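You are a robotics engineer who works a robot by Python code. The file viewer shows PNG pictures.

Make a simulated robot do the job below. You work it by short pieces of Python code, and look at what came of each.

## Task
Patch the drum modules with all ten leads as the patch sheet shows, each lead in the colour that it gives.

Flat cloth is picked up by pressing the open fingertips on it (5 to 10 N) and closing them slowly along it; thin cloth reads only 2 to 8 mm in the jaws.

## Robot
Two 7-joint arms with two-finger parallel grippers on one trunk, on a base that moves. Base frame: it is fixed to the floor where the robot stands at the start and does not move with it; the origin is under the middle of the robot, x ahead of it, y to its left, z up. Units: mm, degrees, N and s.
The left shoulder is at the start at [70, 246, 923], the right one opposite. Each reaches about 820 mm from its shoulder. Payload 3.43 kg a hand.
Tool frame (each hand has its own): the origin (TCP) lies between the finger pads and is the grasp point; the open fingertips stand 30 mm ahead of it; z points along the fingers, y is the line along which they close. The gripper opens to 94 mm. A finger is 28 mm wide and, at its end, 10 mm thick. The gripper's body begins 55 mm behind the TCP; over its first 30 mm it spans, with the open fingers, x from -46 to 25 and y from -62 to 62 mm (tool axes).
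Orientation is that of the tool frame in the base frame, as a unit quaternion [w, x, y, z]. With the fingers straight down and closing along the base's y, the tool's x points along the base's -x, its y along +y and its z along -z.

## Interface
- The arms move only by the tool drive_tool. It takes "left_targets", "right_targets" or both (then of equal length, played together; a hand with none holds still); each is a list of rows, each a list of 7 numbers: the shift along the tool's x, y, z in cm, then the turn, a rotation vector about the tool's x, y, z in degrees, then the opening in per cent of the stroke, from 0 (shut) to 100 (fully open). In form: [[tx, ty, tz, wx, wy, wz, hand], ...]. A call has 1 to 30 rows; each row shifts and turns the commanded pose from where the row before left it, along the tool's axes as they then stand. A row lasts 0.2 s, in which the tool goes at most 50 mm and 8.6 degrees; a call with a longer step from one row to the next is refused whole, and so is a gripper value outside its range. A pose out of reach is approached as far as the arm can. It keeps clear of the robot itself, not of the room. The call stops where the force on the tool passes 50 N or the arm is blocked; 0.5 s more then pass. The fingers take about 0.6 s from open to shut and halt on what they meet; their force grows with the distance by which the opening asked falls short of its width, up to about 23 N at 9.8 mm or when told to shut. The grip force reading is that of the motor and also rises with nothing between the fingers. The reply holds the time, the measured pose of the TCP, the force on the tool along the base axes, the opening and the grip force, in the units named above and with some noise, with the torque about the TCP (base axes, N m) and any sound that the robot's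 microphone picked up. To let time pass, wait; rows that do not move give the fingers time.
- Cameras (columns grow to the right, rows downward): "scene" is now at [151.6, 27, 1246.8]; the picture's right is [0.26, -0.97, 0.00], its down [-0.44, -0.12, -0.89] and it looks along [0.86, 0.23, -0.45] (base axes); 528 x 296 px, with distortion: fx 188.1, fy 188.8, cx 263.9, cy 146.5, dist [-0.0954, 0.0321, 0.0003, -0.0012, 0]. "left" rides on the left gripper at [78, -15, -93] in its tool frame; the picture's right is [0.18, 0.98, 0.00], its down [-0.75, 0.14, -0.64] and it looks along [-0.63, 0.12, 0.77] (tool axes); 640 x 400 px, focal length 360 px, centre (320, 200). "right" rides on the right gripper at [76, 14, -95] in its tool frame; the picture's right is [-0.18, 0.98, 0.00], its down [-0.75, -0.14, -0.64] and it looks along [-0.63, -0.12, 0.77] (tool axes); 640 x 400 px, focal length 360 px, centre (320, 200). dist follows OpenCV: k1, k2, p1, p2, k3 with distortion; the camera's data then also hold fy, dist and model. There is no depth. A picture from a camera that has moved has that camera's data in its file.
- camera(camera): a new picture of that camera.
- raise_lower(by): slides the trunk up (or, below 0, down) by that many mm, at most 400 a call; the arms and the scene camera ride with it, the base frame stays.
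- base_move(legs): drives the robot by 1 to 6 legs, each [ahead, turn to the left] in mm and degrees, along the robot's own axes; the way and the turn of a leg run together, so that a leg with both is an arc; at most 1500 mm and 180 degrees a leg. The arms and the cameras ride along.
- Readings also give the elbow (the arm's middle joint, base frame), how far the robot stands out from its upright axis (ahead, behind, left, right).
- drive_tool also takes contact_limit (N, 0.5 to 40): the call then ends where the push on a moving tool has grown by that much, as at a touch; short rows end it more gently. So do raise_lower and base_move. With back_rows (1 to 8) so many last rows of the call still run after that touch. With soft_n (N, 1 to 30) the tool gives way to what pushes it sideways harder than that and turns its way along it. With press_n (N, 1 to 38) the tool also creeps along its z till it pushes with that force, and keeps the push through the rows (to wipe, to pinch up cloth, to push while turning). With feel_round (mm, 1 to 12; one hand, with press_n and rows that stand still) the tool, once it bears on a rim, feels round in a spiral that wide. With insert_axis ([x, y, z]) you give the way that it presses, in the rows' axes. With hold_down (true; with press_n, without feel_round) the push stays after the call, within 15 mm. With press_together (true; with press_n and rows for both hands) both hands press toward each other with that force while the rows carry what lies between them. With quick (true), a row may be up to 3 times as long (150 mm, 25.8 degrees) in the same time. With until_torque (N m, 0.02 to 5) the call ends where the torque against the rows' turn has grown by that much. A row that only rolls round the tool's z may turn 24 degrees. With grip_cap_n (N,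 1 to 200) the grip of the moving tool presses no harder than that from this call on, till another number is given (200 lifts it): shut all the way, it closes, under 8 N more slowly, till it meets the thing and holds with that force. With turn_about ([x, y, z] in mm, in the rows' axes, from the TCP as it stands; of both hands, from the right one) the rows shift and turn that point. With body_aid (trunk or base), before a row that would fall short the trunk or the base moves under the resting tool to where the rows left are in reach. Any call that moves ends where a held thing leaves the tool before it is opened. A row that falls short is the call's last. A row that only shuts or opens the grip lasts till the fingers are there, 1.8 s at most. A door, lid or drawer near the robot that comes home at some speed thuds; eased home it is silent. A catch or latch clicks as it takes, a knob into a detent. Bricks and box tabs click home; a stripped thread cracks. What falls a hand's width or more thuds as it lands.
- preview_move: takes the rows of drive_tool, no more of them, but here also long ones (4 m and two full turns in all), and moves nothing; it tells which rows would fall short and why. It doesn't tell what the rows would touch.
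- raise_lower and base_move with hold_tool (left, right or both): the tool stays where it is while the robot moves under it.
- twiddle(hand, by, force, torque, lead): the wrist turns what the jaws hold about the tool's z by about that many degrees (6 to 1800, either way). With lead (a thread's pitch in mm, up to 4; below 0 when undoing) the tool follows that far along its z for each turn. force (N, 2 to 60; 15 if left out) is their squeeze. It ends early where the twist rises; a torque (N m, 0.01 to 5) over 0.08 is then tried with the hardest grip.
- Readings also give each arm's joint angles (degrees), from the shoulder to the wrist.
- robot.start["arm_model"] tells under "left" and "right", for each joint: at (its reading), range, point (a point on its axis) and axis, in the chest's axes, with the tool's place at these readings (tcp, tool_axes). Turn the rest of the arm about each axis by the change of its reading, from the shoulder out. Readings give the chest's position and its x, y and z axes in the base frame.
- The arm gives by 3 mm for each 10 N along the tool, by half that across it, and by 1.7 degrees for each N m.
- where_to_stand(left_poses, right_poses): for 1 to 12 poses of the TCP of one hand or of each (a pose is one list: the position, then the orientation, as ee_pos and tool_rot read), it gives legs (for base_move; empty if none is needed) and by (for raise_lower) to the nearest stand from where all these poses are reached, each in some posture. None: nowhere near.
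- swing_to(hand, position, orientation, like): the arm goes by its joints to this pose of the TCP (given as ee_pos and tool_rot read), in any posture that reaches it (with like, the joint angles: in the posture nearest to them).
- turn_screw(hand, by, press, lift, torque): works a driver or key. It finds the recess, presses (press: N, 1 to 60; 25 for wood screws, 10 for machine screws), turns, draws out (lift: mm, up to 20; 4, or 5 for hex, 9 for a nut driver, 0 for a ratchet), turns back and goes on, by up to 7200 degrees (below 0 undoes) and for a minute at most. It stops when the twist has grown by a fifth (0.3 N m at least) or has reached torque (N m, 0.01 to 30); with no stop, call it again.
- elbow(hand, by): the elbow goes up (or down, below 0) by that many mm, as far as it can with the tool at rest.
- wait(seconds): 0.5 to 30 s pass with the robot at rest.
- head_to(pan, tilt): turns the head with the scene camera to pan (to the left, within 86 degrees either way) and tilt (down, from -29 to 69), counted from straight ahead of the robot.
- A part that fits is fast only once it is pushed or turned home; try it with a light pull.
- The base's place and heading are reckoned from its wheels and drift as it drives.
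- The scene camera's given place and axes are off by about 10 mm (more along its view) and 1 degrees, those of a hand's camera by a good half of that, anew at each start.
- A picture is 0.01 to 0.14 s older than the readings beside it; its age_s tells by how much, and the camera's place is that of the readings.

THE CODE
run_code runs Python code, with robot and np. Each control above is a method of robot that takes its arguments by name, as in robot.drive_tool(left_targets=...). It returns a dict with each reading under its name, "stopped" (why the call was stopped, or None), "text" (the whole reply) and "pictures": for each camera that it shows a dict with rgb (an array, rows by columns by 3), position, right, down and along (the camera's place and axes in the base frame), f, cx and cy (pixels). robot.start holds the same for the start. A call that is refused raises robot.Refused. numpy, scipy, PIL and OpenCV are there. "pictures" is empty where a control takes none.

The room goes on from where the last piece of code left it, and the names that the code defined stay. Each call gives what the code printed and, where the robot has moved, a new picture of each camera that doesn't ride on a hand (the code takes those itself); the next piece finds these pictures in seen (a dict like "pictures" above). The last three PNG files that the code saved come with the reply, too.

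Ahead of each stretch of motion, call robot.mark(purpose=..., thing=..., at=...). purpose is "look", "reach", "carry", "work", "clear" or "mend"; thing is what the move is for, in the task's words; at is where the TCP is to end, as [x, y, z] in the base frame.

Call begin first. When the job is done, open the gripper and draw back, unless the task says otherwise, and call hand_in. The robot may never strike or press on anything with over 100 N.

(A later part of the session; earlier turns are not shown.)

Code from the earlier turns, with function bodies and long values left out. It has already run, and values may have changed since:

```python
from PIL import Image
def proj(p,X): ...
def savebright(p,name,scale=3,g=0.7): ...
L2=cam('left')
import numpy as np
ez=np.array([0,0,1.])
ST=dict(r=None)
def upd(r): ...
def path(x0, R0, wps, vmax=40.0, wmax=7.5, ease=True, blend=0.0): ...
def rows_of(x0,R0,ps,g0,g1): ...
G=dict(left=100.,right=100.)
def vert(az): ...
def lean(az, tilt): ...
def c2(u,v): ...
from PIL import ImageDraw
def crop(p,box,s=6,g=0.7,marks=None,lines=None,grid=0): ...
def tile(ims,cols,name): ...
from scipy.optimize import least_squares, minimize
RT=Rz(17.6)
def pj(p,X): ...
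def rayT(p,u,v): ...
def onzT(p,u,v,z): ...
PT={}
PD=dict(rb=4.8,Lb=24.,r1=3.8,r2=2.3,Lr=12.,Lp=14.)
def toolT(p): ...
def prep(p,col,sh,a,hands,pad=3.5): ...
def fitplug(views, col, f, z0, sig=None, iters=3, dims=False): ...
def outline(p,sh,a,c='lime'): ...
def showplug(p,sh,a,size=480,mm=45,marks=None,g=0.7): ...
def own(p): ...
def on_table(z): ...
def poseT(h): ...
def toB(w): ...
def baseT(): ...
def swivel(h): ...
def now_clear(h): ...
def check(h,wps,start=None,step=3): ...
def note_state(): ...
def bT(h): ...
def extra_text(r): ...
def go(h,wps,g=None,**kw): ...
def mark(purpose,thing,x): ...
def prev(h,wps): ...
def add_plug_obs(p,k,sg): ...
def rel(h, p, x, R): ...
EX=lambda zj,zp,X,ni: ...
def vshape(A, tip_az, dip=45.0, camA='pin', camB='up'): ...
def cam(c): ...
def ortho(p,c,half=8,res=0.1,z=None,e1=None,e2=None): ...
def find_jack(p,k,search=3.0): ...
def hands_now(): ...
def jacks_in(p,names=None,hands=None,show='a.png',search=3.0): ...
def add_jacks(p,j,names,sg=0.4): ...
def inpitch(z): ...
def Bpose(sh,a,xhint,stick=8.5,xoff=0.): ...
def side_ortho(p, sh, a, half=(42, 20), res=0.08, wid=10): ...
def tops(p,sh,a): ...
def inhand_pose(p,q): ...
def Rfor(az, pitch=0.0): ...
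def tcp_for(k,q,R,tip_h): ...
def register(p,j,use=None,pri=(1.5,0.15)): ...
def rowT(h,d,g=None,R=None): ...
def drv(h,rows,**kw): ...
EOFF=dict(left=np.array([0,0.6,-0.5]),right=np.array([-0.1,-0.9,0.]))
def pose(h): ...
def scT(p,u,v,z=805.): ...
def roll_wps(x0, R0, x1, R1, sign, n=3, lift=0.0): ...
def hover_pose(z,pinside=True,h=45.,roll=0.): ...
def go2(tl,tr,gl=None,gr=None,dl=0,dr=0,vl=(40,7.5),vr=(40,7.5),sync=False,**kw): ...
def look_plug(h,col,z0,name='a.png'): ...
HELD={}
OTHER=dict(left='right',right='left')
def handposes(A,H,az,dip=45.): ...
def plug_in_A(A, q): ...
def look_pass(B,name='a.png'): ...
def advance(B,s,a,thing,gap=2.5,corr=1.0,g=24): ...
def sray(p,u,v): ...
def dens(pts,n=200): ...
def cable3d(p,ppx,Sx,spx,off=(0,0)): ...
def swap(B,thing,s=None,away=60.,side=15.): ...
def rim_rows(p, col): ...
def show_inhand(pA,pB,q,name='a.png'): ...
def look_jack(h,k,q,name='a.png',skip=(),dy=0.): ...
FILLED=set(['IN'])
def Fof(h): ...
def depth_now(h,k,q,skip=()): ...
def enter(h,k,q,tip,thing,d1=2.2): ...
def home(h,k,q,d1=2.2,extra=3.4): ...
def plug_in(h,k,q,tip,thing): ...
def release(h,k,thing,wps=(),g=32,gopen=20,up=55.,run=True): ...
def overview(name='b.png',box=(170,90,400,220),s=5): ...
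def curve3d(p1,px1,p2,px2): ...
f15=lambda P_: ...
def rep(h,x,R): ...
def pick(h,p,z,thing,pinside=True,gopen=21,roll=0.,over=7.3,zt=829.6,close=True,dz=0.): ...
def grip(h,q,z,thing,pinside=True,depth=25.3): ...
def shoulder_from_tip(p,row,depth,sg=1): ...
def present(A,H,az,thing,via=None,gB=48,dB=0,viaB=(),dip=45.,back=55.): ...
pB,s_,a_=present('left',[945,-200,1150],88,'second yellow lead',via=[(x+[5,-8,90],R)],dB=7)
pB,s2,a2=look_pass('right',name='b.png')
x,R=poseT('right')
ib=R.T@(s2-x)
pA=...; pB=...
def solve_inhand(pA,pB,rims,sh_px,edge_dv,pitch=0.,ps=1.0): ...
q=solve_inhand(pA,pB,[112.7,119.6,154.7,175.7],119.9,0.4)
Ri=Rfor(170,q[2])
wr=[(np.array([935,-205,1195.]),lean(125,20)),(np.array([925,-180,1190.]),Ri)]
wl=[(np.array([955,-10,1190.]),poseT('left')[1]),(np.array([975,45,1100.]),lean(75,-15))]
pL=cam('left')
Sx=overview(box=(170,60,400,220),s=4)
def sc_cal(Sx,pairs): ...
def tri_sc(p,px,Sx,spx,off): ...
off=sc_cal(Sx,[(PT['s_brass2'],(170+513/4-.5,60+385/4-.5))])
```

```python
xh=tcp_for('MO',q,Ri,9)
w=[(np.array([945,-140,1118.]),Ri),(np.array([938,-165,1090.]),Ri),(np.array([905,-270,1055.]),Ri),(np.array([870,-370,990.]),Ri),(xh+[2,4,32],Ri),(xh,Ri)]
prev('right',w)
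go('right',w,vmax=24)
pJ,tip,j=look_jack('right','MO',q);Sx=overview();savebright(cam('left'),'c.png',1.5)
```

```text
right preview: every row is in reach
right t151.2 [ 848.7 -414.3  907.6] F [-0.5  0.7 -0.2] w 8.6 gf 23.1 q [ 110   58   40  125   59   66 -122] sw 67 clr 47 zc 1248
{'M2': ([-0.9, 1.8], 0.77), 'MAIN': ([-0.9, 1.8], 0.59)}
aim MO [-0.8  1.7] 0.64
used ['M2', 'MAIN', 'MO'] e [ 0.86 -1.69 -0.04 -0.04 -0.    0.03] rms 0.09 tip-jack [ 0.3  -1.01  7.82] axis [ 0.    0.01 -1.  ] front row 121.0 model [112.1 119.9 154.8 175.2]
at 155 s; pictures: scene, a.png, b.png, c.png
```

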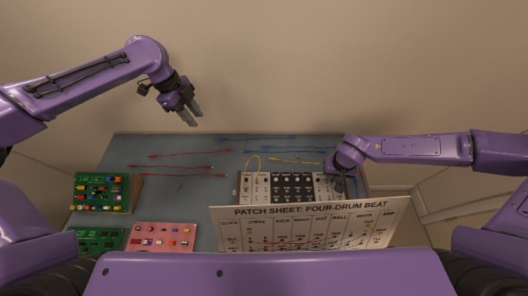

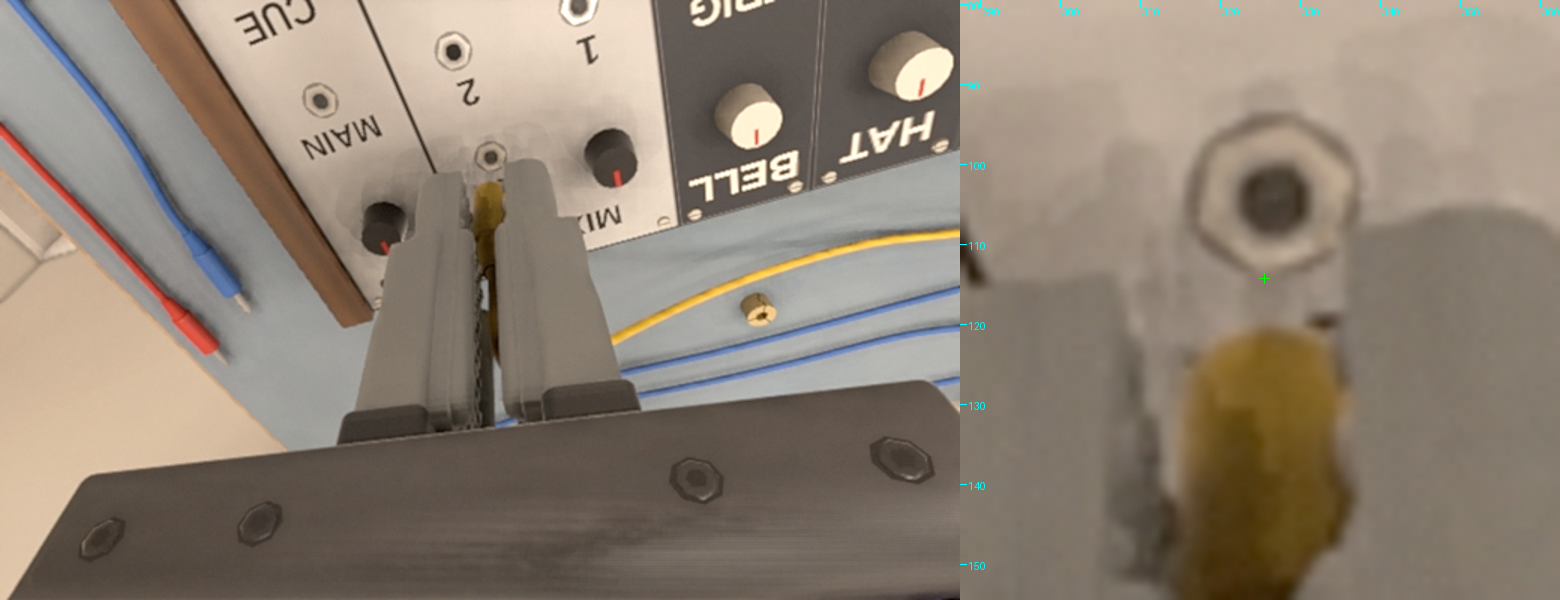

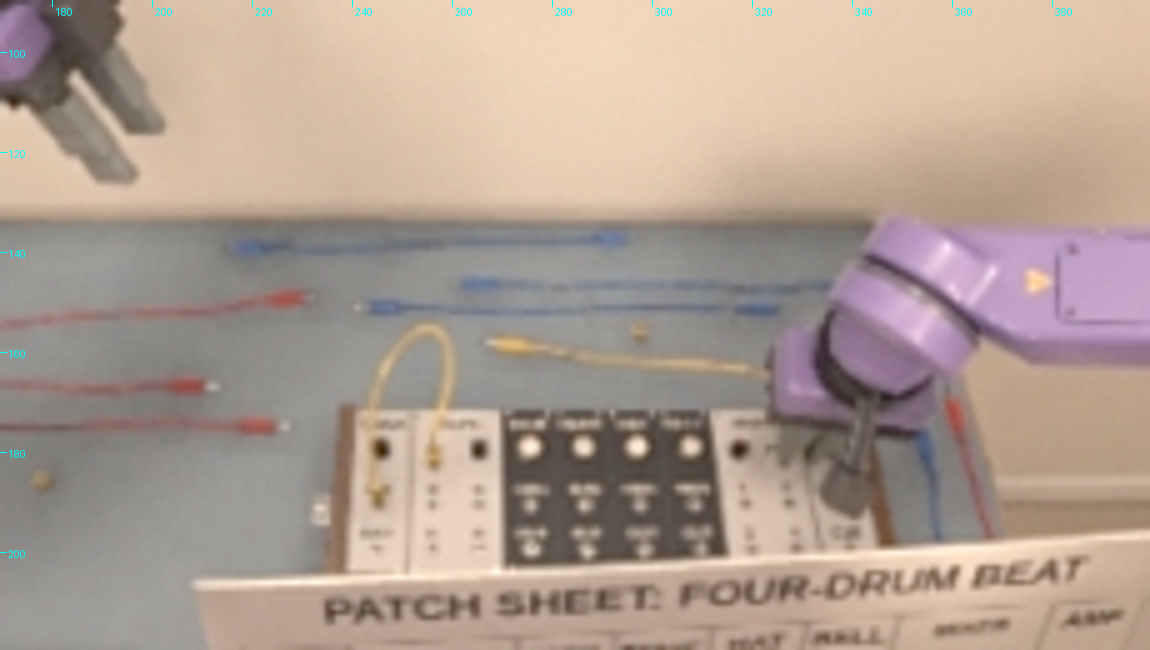

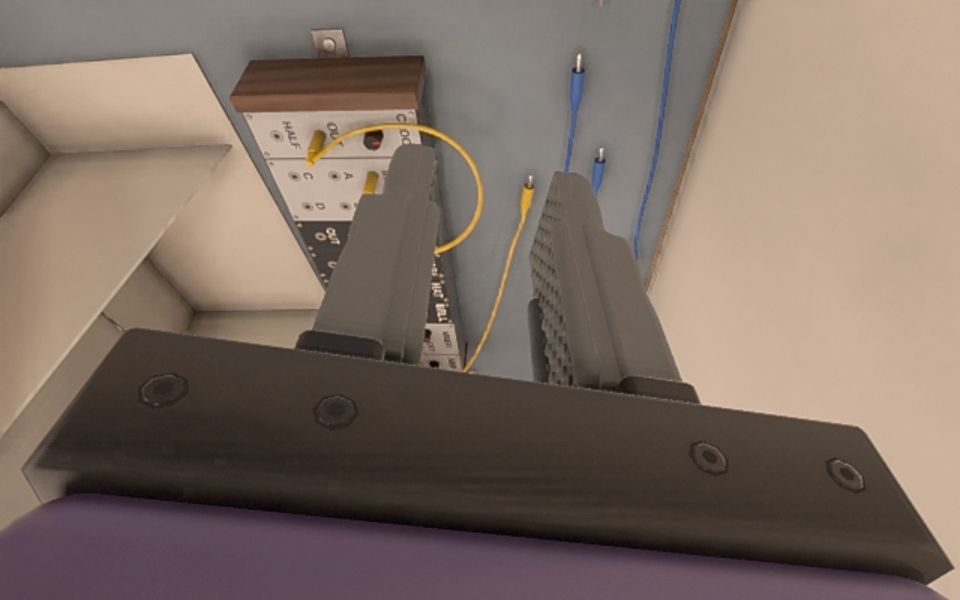

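```python
def rimcrop(p,q,s=9,g=0.6):
    s_,a_=inhand_pose(p,q);t=tops(p,s_,a_);u0=pj(p,s_)[0,0]
    im=Image.fromarray(p['rgb']).crop((306,100,346,185));a=np.array(im).astype(float);a=np.clip((a/np.percentile(a,99))**g*255,0,255).astype(np.uint8)
    im=Image.fromarray(a).resize((40*s,85*s),Image.BICUBIC);d=ImageDraw.Draw(im)
    for v in range(100,185,5):
        y=(v+.5-100)*s;d.line([0,y,8,y],fill='cyan');d.text((10,y-4),str(v),fill='cyan')
    for v in t:
        y=(v+.5-100)*s;x=(u0+.5-306)*s;d.line([x-50,y,x-35,y],fill='lime');d.line([x+35,y,x+50,y],fill='lime')
    return im
tile([rimcrop(pB,q),rimcrop(pJ,q)],2,'a.png')
```

```text
at 155 s; pictures: a.png
```

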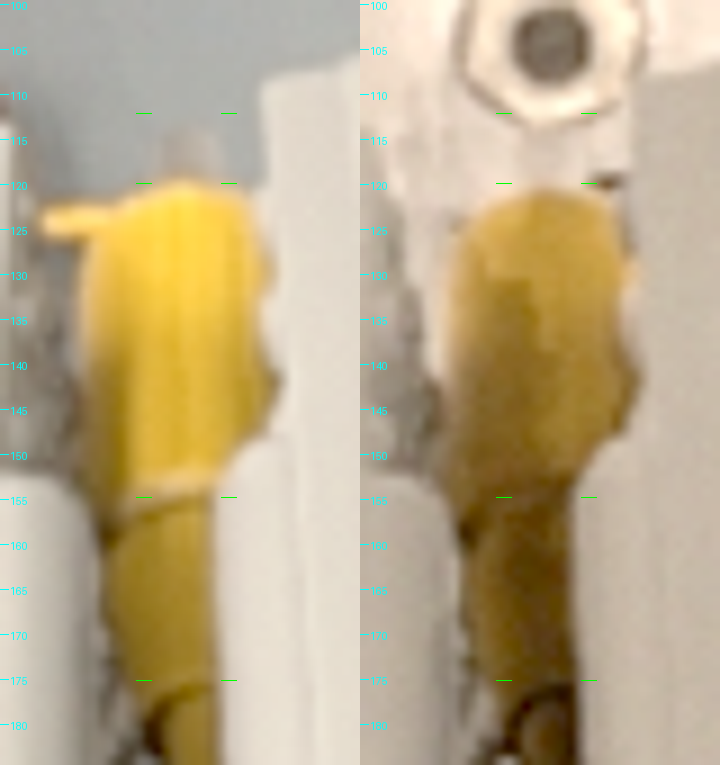

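```python
lib16='''
def plug_in(h,k,q,tip,thing):
    p,t,F=enter(h,k,q,tip,thing);ims=[crop(p,(288,85,363,160),6,grid=10)];ok=False
    if F[2]<3.0 and np.hypot(*F[:2])<3:
        p,t,ok=home(h,k,q,d1=2.2,extra=2.9);ims.append(crop(p,(288,85,363,160),6,grid=10))
    tile(ims,2,'a.png');print('SNAP' if ok else 'not home');return ok
'''
open('lib16.py','w').write(lib16);exec(lib16)
ok=plug_in('right','MO',q,np.array([0.8,-0.7,7.8]),'second yellow lead into MIXER OUT')
```

```text
right t156.5 [ 849.4 -413.6  898.5] F [-0.7  1.3 -0.4] w 8.6 gf 23.1 q [ 108   57   40  124   59   65 -121] sw 66 clr 46 zc 1248
  mean F [-0.09 -0.08 -0.12]
  tip-jack [ 0.73 -0.29 -1.35] ['M2', 'MAIN'] front row 120.7
right t159.5 [ 848.5 -414.2  886.7] F [-0.6  0.6  7.6] w 8.6 gf 22.9 q [ 106   56   40  123   58   63 -120] sw 65 clr 43 zc 1247
   >> None ['heard: snap']
  mean F [-0.78  0.54  6.72]
  tip-jack [ -0.16  -0.06 -13.08] ['M1', 'M2', 'MAIN'] front row 120.7
SNAP
at 161 s; pictures: scene, a.png
```

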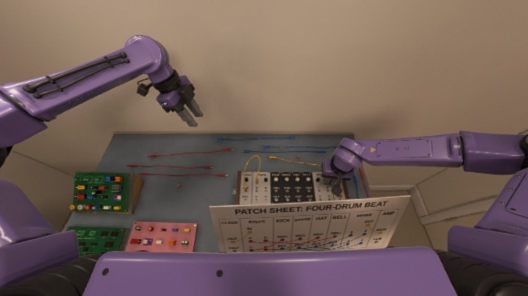

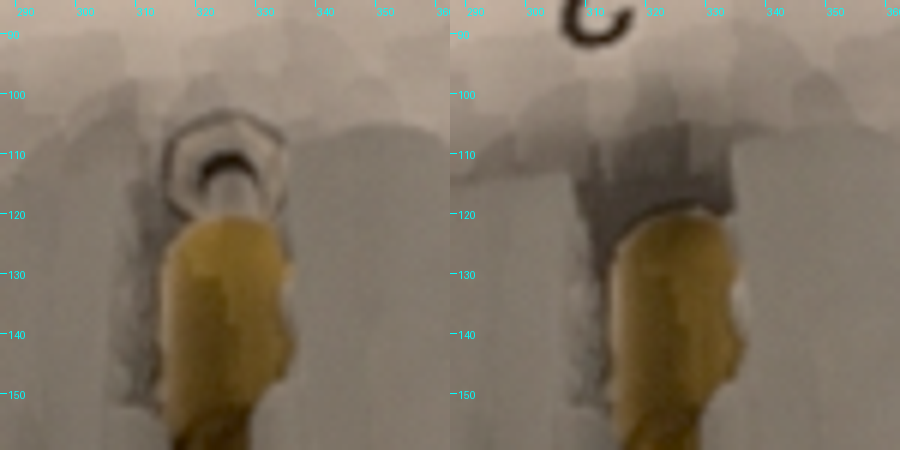

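```python
R=poseT('right')[1]
drv('right',[rowT('right',[0,0,-1.8],R=R),rowT('right',[0,0,0],R=R),rowT('right',[0,0,0],R=R)]);print(Fof('right'))
p,t=depth_now('right','MO',q);im=crop(p,(288,85,363,160),6,grid=10);im.save('c.png')
lib17='''
def release2(h,k,thing,wps,other,g=45,go_=32,gopen=20,up=55.,delay=2,vo=(40,7.5),purpose='reach',at=None,thing2=None):
    o=OTHER[h];x,R=poseT(h);F=max(0.,float(Fof(h)[2]));d=min(F*0.28,5.)
    mark('clear',thing,x+[0,0,up])
    drv(h,[rowT(h,[0,0,d],R=R),[0,0,0,0,0,0,gopen]]+rows_of(x,R,path(x,R,[(x+[0,0,up],R)],30,ease=False),gopen,gopen))
    FILLED.add(k);HELD.pop(h,None)
    mark(purpose,thing2 or thing,other[-1][0])
    if h=='right': return go2(other,wps,gl=go_,gr=g,dl=delay,vl=vo)
    return go2(wps,other,gl=g,gr=go_,dr=delay,vr=vo)
def release2(h,k,thing,wps,other,g=45,go_=32,gopen=20,up=55.,delay=3,thing2=None):
    # one flowing call: ease off, open, rise and go on; the other hand sets out a little later
    o=OTHER[h];x,R=poseT(h);F=max(0.,float(Fof(h)[2]));d=min(F*0.28,5.)
    ps=path(x,R,[(x+[0,0,up],R)]+list(wps),36);rows=[rowT(h,[0,0,d],R=R),[0,0,0,0,0,0,gopen]]
    for r_,(X,_,s) in zip(rows_of(x,R,ps,gopen,g),ps):
        if X[2]<x[2]+up-1: r_[6]=gopen
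        rows.append(r_)
    xo,Ro=poseT(o);ro=[[0,0,0,0,0,0,G[o]]]*delay+rows_of(xo,Ro,path(xo,Ro,other),G[o],go_)
    n=max(len(rows),len(ro));rows+=[[0,0,0,0,0,0,g]]*(n-len(rows));ro+=[[0,0,0,0,0,0,go_]]*(n-len(ro))
    FILLED.add(k);HELD.pop(h,None);G[h]=g;G[o]=go_
    mark('reach',thing2 or thing,other[-1][0])
    for i in range(0,n,30):
        r=upd(robot.drive_tool(**{h+'_targets':rows[i:i+30],o+'_targets':ro[i:i+30]}))
        if r['stopped']: break
    bT('left');bT('right');extra_text(r);note_state();return r
'''
open('lib17.py','w').write(lib17);exec(lib17)
pL=cam('left');a0=onzT(pL,529/1.5-.17,185/1.5-.17,805);a1=onzT(pL,525/1.5-.17,213/1.5-.17,805);print(a0,a1)
zP,e=fitplug([(pL,own(pL))],'y',on_table,[a0[0],a0[1],np.degrees(np.arctan2(*(a0-a1)[1::-1]))],iters=4);print(zP,e)
showplug(pL,*on_table(zP)).save('b.png')
```

```text
right t165.5 [ 848.4 -413.4  884.8] F [-0.5  1.5  7.1] w 8.6 gf 23.4 q [ 106   56   40  123   58   63 -120] sw 65 clr 43 zc 1247
[-0.71  1.14  7.13]
  tip-jack [ -0.04  -0.08 -14.42] ['M1', 'M2', 'MAIN'] front row 120.7
[ 980.97 -196.63  805.  ] [ 976.86 -232.14  805.  ]
[ 992.1  -203.23   82.06] 0.09092683092180656
at 167 s; pictures: scene, c.png, b.png
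```

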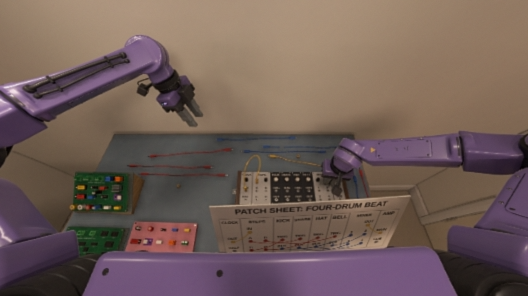

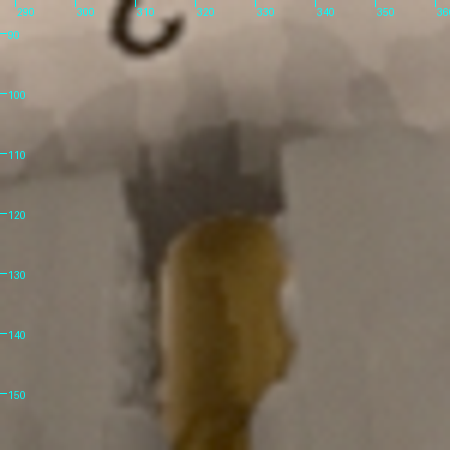

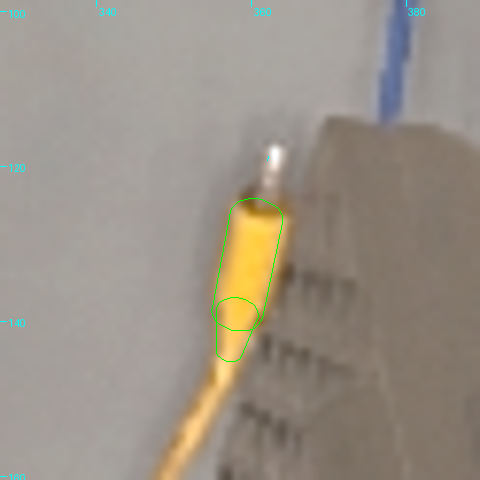

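```python
lib18='''
def home(h,k,q,d1=2.2,extra=4.6):
    R=poseT(h)[1];D=PD['Lp']-d1+extra
    r=drv(h,[rowT(h,[0,0,-D*f],R=R) for f in (0.15,0.22,0.22,0.18,0.13,0.10)]+[rowT(h,[0,0,0],R=R)]*2);snap='snap' in r['text'];print('  mean F',Fof(h))
    for i in range(2):
        F=Fof(h)[2]
        if F>=10.5: break
        r=drv(h,[rowT(h,[0,0,-1.9],R=R)]+[rowT(h,[0,0,0],R=R)]*2);snap|='snap' in r['text'];print('  mean F',Fof(h))
    p,t=depth_now(h,k,q);return p,t,snap and Fof(h)[2]>=10.5
def plug_in(h,k,q,tip,thing):
    p,t,F=enter(h,k,q,tip,thing);ims=[crop(p,(288,85,363,160),6,grid=10)];ok=False
    if F[2]<3.0 and np.hypot(*F[:2])<3:
        p,t,ok=home(h,k,q);ims.append(crop(p,(288,85,363,160),6,grid=10))
    tile(ims,2,'c.png');print('HOME' if ok else 'not home');return ok
'''
open('lib18.py','w').write(lib18);exec(lib18)
drv('right',[rowT('right',[0,0,-1.9],R=R),rowT('right',[0,0,0],R=R),rowT('right',[0,0,0],R=R)]);print(Fof('right'))
p,t=depth_now('right','MO',q)
if Fof('right')[2]>10:
    xh,Rh=hover_pose(zP,h=50)
    a,n,RA,RB=vshape('left',68)
    release2('right','MO','second yellow lead',[(np.array([865,-425,1010.]),vert(150)),(np.array([885,-400,1130.]),RB)],[(xh+[0,15,80],Rh),(xh,Rh)],thing2='second yellow lead, other plug',up=65)
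    pP,zP=look_plug('left','y',zP);Sx=overview()
```

```text
right t172.1 [ 848.4 -413.3  884.9] F [-1.9 -0.1 13.3] w 8.6 gf 22.7 q [ 106   56   40  123   58   63 -120] sw 65 clr 44 zc 1248
[-0.92 -0.43 12.96]
  tip-jack [ -0.07  -0.04 -14.42] ['M1', 'M2', 'MAIN'] front row 120.7
left t177.9 [ 994.7 -197.5  876.4] F [ 0.3  0.3 -0.6] w 29.9 gf 0.0 q [ 84   2  64  64 -61 -75 -15] sw -71 clr 67 zc 1251
right t177.9 [ 887.1 -399.5 1128.6] F [-0.2 -0.   0.1] w 41.4 gf 0.0 q [127  92  56 131  98  64 -54] sw 92 clr 105 zc 1251
plug [1001.16 -203.6    81.07] rms 0.103 moved [ 9.06 -0.38 -0.98]
at 181 s; pictures: scene, a.png, b.png
```

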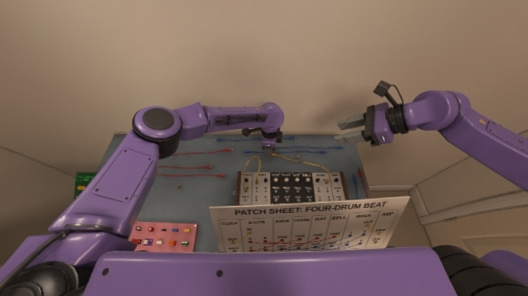

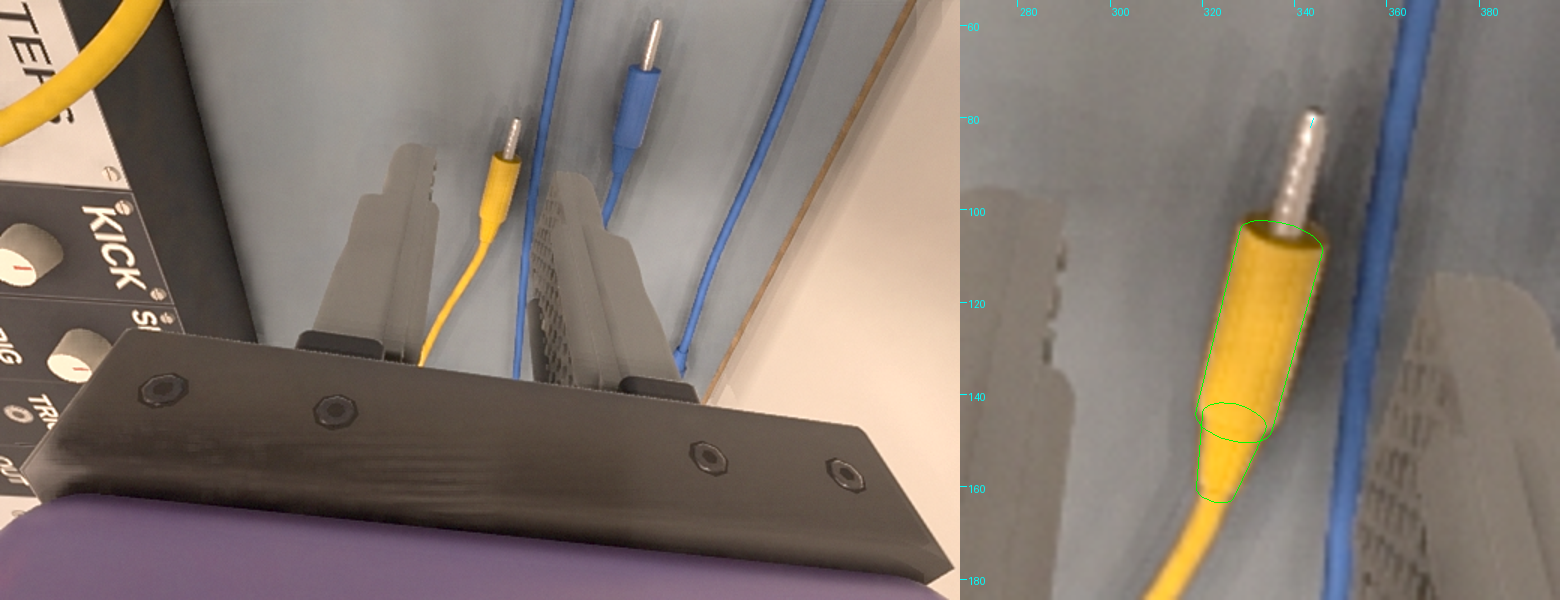

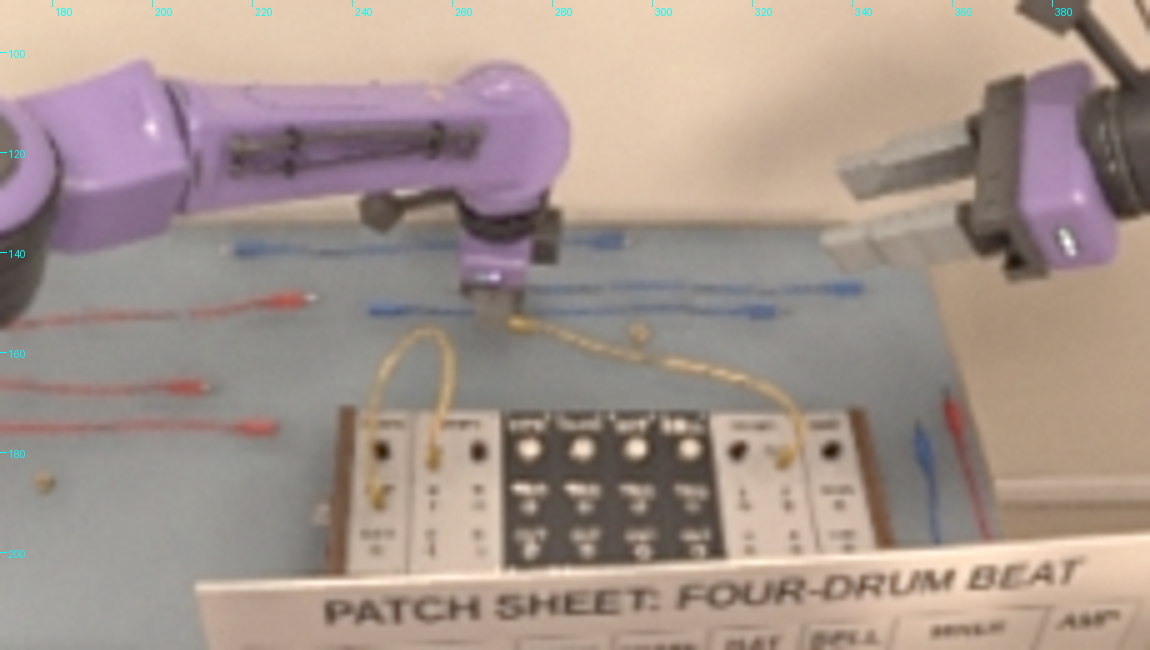

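```python
sh,a=on_table(zP);b=np.cross(a,ez)
for px in [(556,55),(543,130),(536,180),(528,250)]:
    X=onzT(pP,px[0]/1.5-.17,px[1]/1.5-.17,801.7)-sh;print(round(X@a,1),round(X@b,1))
def pick_nudge(h,p,z,thing,side,push=13.,gopen=20,over=7.0,zt=829.6,lift=5.):
    # side: unit vector toward the thing in the way
    sh,a=on_table(z);xt,Rt=toolT(p);xf,_=poseT(h);R=vert(z[2])
    d=sh+(14-over)*a-xt-side*1.5;d[2]=zt-(xf[2]+EOFF[h][2]);x1=xf+d;x2=x1-side*push
    mark('reach',thing,x2)
    ps=path(xf,Rt,[(x1+ez*18,R)],22,7.5,ease=False)+[(x1+ez*(lift+3),R,1),(x1+ez*lift,R,1),(x1+ez*lift,R,1),((x1+x2)/2+ez*lift,R,1),(x2+ez*lift,R,1),(x2+ez*lift*0.5,R,1),(x2,R,1)]
    drv(h,rows_of(xf,Rt,ps,G[h],gopen)+[[0,0,0,0,0,0,gopen]]);q=cam(h)
    crop(q,(235,50,415,230),4,grid=20).save('a.png');return q
q_=pick_nudge('left',pP,zP,'second yellow lead, other plug',b)
z2,e=fitplug([(q_,own(q_))],'y',on_table,zP+[-10,0,5],iters=4);x,R=toolT(q_);s,a=on_table(z2);print(z2,e,R.T@(s-x),R.T@a)
```

```text
35.5 7.2
11.8 10.0
-6.5 12.8
-36.2 17.9
left t183.6 [ 987.2 -193.9  831.9] F [-0.6 -0.5 -0.7] w 18.7 gf 0.0 q [ 80   1  61  61 -65 -70 -18] sw -70 clr 69 zc 1248
[ 990.04 -203.81   82.81] 0.20225758867060217 [-8.69  4.47 27.48] [ 1.   -0.03 -0.  ]
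at 184 s; pictures: scene, a.png
```

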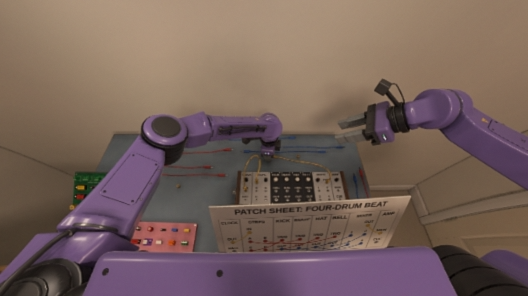

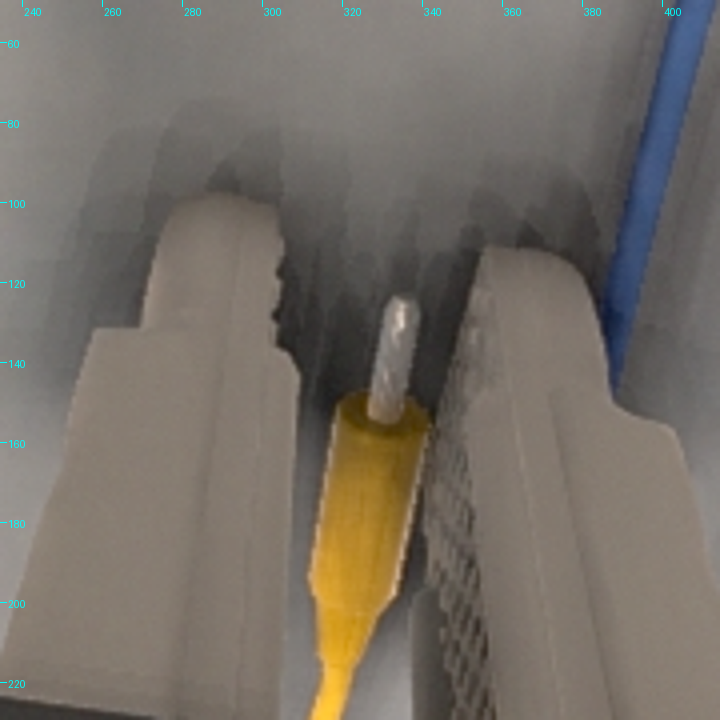

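```python
lib19='''
def tip_row(p):
    # top row of the pin between the shut fingers, for a look only
    return crop(p,(296,100,356,170),8,grid=10)
def shut(h,col,dz=0.,depth=25.4):
    r=drv(h,[[0,0,dz/10,0,0,0,12],[0,0,0,0,0,0,0]]);HELD[h]=dict(s=np.array([-6.5,0,depth]),sg=1,col=col)
    c=cam(h);tip_row(c).save('c.png');return c
'''
open('lib19.py','w').write(lib19);exec(lib19)
c=shut('left','y',dz=1.4,depth=25.8)
HELD['left']['s'][0]=shoulder_from_tip(c,124.3,25.8);print(HELD)
root=PT['MO']+[0,0,34];H=np.array([940,-232,1075.]);az=64
a,n,RA,RB=vshape('left',az);print(np.linalg.norm(H-34*a-root))
if 7<ST['r']['left_width']<10.5:
    x,R=poseT('left')
    pB,s_,a_=present('left',H,az,'second yellow lead, other plug',via=[(x+[-6,-8,60],R)],dB=3);Sx=overview(box=(170,60,400,220),s=4)
```

```text
left t184.0 [ 987.2 -193.6  831.5] F [ 0.1 -1.3  1. ] w 8.9 gf 23.2 q [ 80   1  61  61 -65 -70 -18] sw -70 clr 69 zc 1248
{'left': {'s': array([-6.33,  0.  , 25.8 ]), 'sg': 1, 'col': 'y'}}
283.14792788172036
left preview: every row is in reach
right preview: every row is in reach
left t186.8 [ 950.3 -211.9 1088.6] F [ 0.4 -0.  -0.4] w 8.8 gf 22.7 q [ 86  28  92  86 -31 -80 -44] sw -93 clr 53 zc 1248
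right t186.8 [ 911.6 -292.6 1141.7] F [ 0.2  0.2 -1.3] w 44.6 gf 0.2 q [125  69  59 131  95  45 -21] sw 79 clr 94 zc 1248
offset [0.11 1.18] rms 0.079 in taker [-0.87 -1.16 95.94] [-0. -0.  1.]
at 187 s; pictures: scene, c.png, a.png, b.png
```

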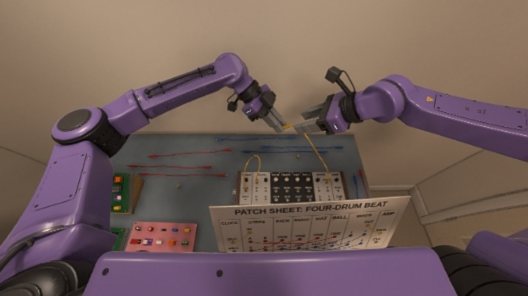

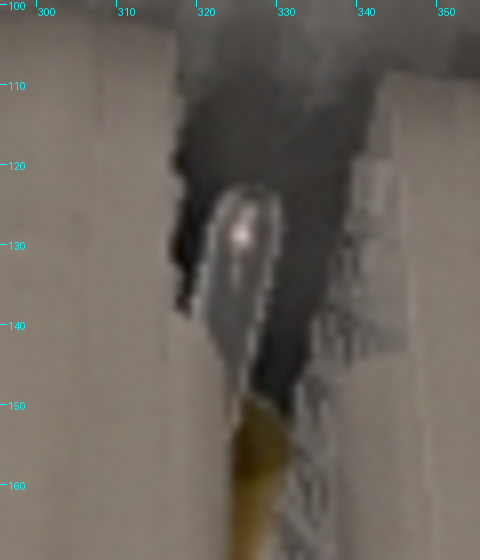

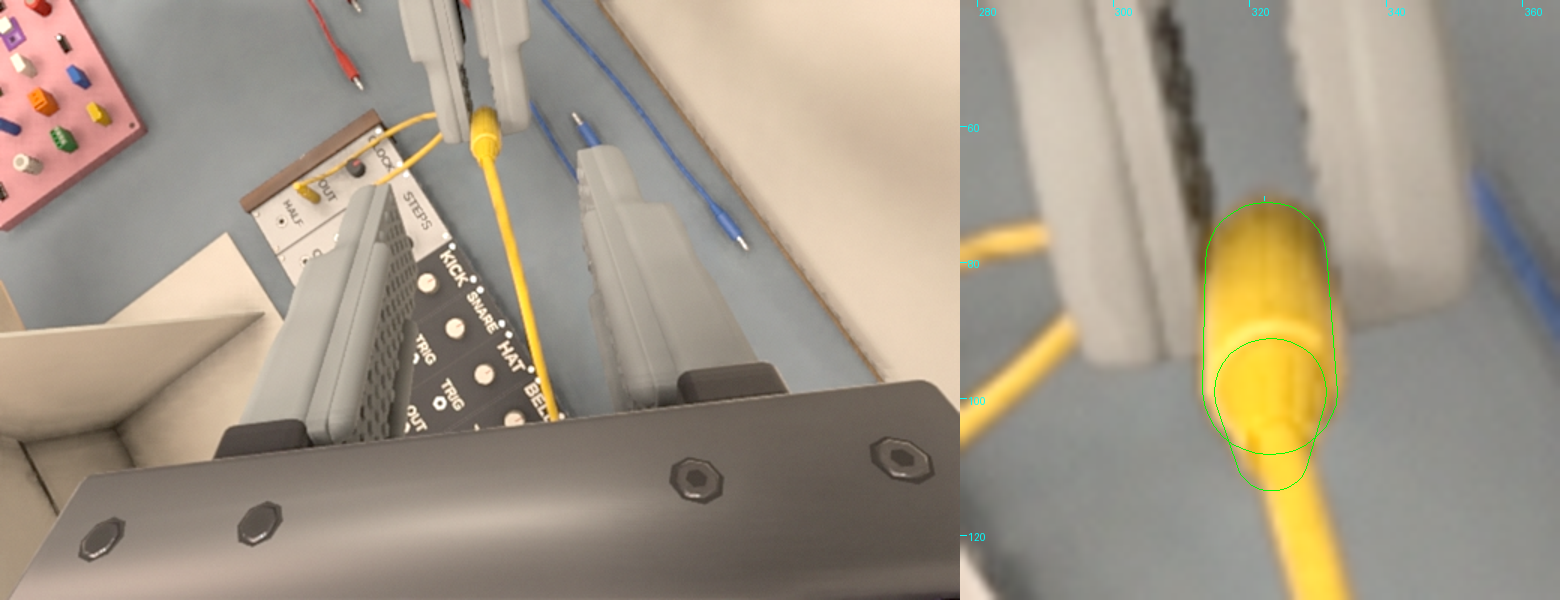

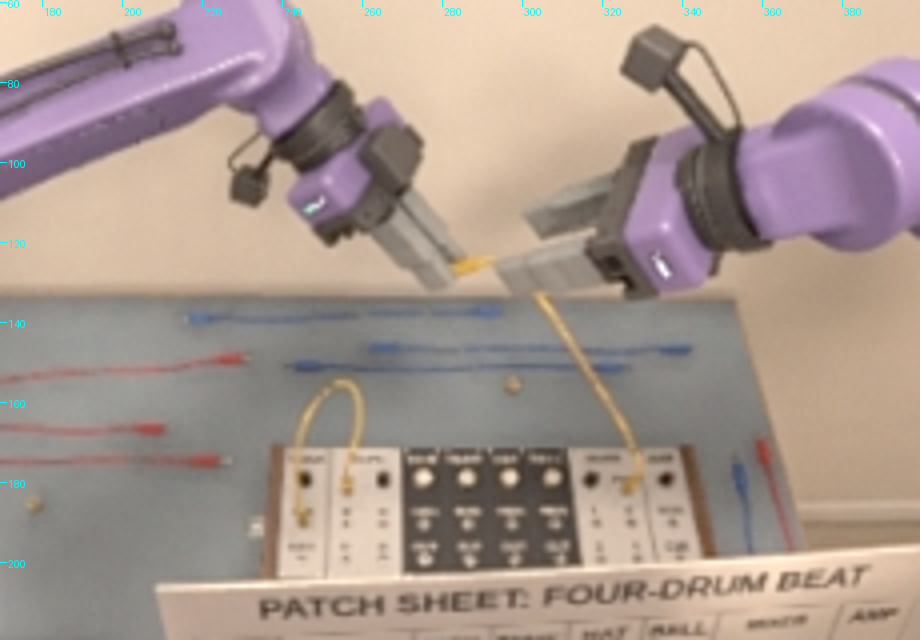

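```python
lib20='''
def take(B,s,a,thing,g=26,gap=2.2):
    advance(B,s,a,thing,gap=gap,g=g)
    p,s2,a2=look_pass(B,name='b.png')
    x,R=poseT(B);ib=R.T@(s2-x)
    if abs(ib[0])<4 and abs(ib[1])<2.5 and np.abs(Fof(B)).max()<3:
        col=HELD[OTHER[B]]['col'];o=swap(B,thing,s2)
        if o is None: return None,None
        print(rim_rows(o[1],col));show_inhand(*o,[0,40.5,0]);return o
    print('NOT TAKEN');return None,None
'''
open('lib20.py','w').write(lib20);exec(lib20)
pA,pB=take('right',s_,a_,'yellow lead, other plug')
```

```text
right t188.3 [ 927.5 -255.7 1100.5] F [0.2 0.4 0.4] w 24.6 gf 0.0 q [119  58  57 127  89  35 -10] sw 74 clr 85 zc 1248
offset [ 0.64 -0.39] rms 0.109 in taker [ 2.1   1.44 39.23] [ 0. -0.  1.]
right t188.9 [ 927.8 -257.  1100.4] F [-2.1 -0.6 -0.1] w 8.8 gf 22.9 q [119  58  57 127  90  35 -10] sw 74 clr 85 zc 1248
left t191.1 [ 973.3 -163.1 1120.1] F [0.8 0.1 0.1] w 29.9 gf 0.2 q [ 89  32  92  83 -24 -88 -45] sw -92 clr 29 zc 1248
right t191.1 [ 928.  -257.3 1100.4] F [-0.1  0.4 -0.3] w 8.8 gf 22.8 q [119  58  57 127  90  35 -10] sw 74 clr 85 zc 1248
(np.float64(116.2497315255587), 326)
A finger marks [[299.55773967652175, 145.25019214063437], [331.15828609225764, 150.5612825924619], [301.7688084899098, 121.8246013499917], [330.29601394513816, 126.837674025619]] A shoulder [319.11 119.56] B rims [112.19 119.4  153.16 173.07]
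at 191 s; pictures: scene, b.png, a.png
```

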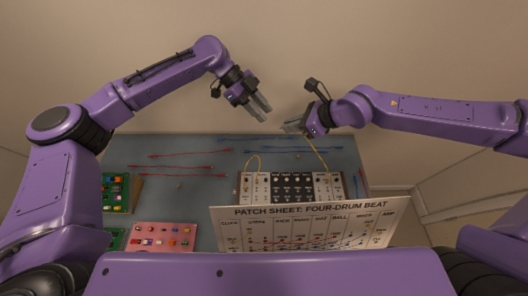

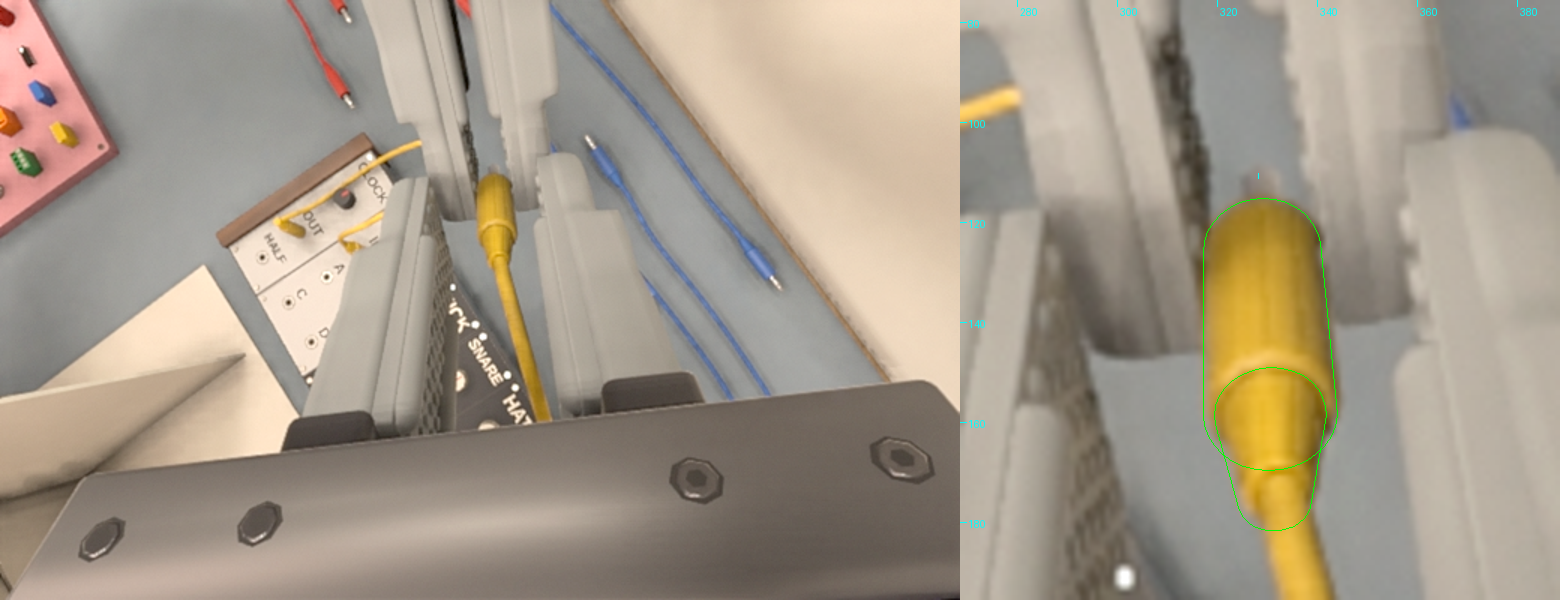

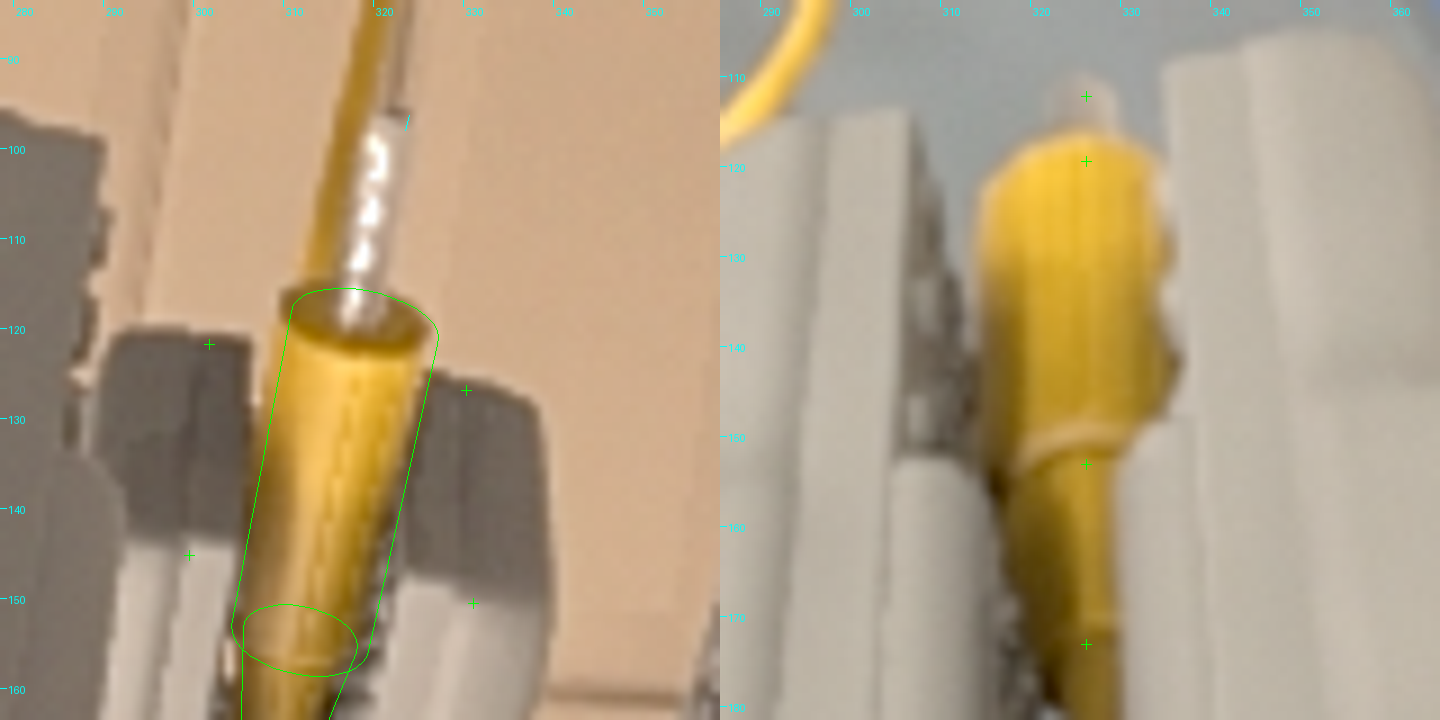

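```python
q=solve_inhand(pA,pB,[109.3,116.2,151.2,171.5],118.6,-1.3)
Ri=Rfor(178,q[2]);xh=tcp_for('MAIN',q,Ri,9)
wr=[(np.array([915,-340,1118.]),lean(110,18)),(np.array([895,-405,1120.]),vert(160)),(np.array([872,-432,1035.]),Ri),(xh+[8,3,35],Ri),(xh,Ri)]
c0=onzT(L2,*c2(803,310),805);c1=onzT(L2,*c2(765,316),805);print(c0,c1)
Sx=cam('scene');print(scT(Sx,153.5,156.5))
zP=np.array([1001,349,97.]);xl,Rl=hover_pose(zP,h=70)
wl=[(np.array([960,-60,1130.]),lean(75,-30)),(xl+[0,-30,80],Rl),(xl,Rl)]
check('right',wr,step=5);prev('right',wr);prev('left',wl)
mark('carry','second yellow lead to AMP MAIN',xh)
go2(wl,wr,gl=32,gr=0,vr=(30,7.5))
pJ,tip,j=look_jack('right','MAIN',q,dy=0.35);Sx=overview(box=(110,90,400,220));rimcrop(pJ,q).save('c.png')
```

```text
in hand [ 1.19 40.84  1.06] res [-0.75  0.86 -0.39 -0.51  0.17  1.06]
[1000.07  328.99  805.  ] [1003.67  281.02  805.  ]
[991.26 319.83 805.  ]
0 [ 927. -263. 1102.] hand 126 swivel ik (-18, 120) clear (-18, 120) maxc 106
5 [ 918. -318. 1113.] hand 133 swivel ik (-24, 120) clear (-24, 120) maxc 106
10 [ 907. -367. 1119.] hand 132 swivel ik (-24, 120) clear (-24, 120) maxc 106
15 [ 889. -412. 1097.] hand 89 swivel ik (-24, 120) clear (-24, 120) maxc 106
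20 [ 822. -452.  928.] hand -4 swivel ik (-24, 102) clear (-24, 96) maxc 53
21 [ 818. -453.  910.] hand -10 swivel ik (-24, 102) clear (-24, 90) maxc 48
right preview: every row is in reach
left preview: every row is in reach
left t196.1 [999.5 353.1 899.3] F [-0.9  0.3  0.4] w 29.9 gf 0.0 q [ 79  64  78  64 -61 -80 -60] sw -74 clr 63 zc 1246
right t196.1 [ 818.8 -451.8  911. ] F [ 0.6 -0.4 -0.2] w 8.8 gf 23.2 q [ 121   67   27  131   56   67 -134] sw 67 clr 27 zc 1246
{'BT': ([0.5, 1.1], 1.34), 'M1': ([0.5, 1.0], 0.67), 'M2': ([0.3, 0.9], 0.69), 'MAIN': ([0.3, 0.7], 0.63), 'CUE': ([0.2, 0.9], 0.82)}
aim MAIN [0.3 0.7] 0.63
used ['BT', 'M1', 'M2', 'MAIN', 'CUE'] e [-0.1  -0.84 -0.38 -0.03  0.01  0.09] rms 0.1 tip-jack [ 1.45  0.88 10.31] axis [-0. -0. -1.] front row 117.3 model [108.7 116.3 150.8 171. ]
at 196 s; pictures: scene, a.png, b.png, c.png
```

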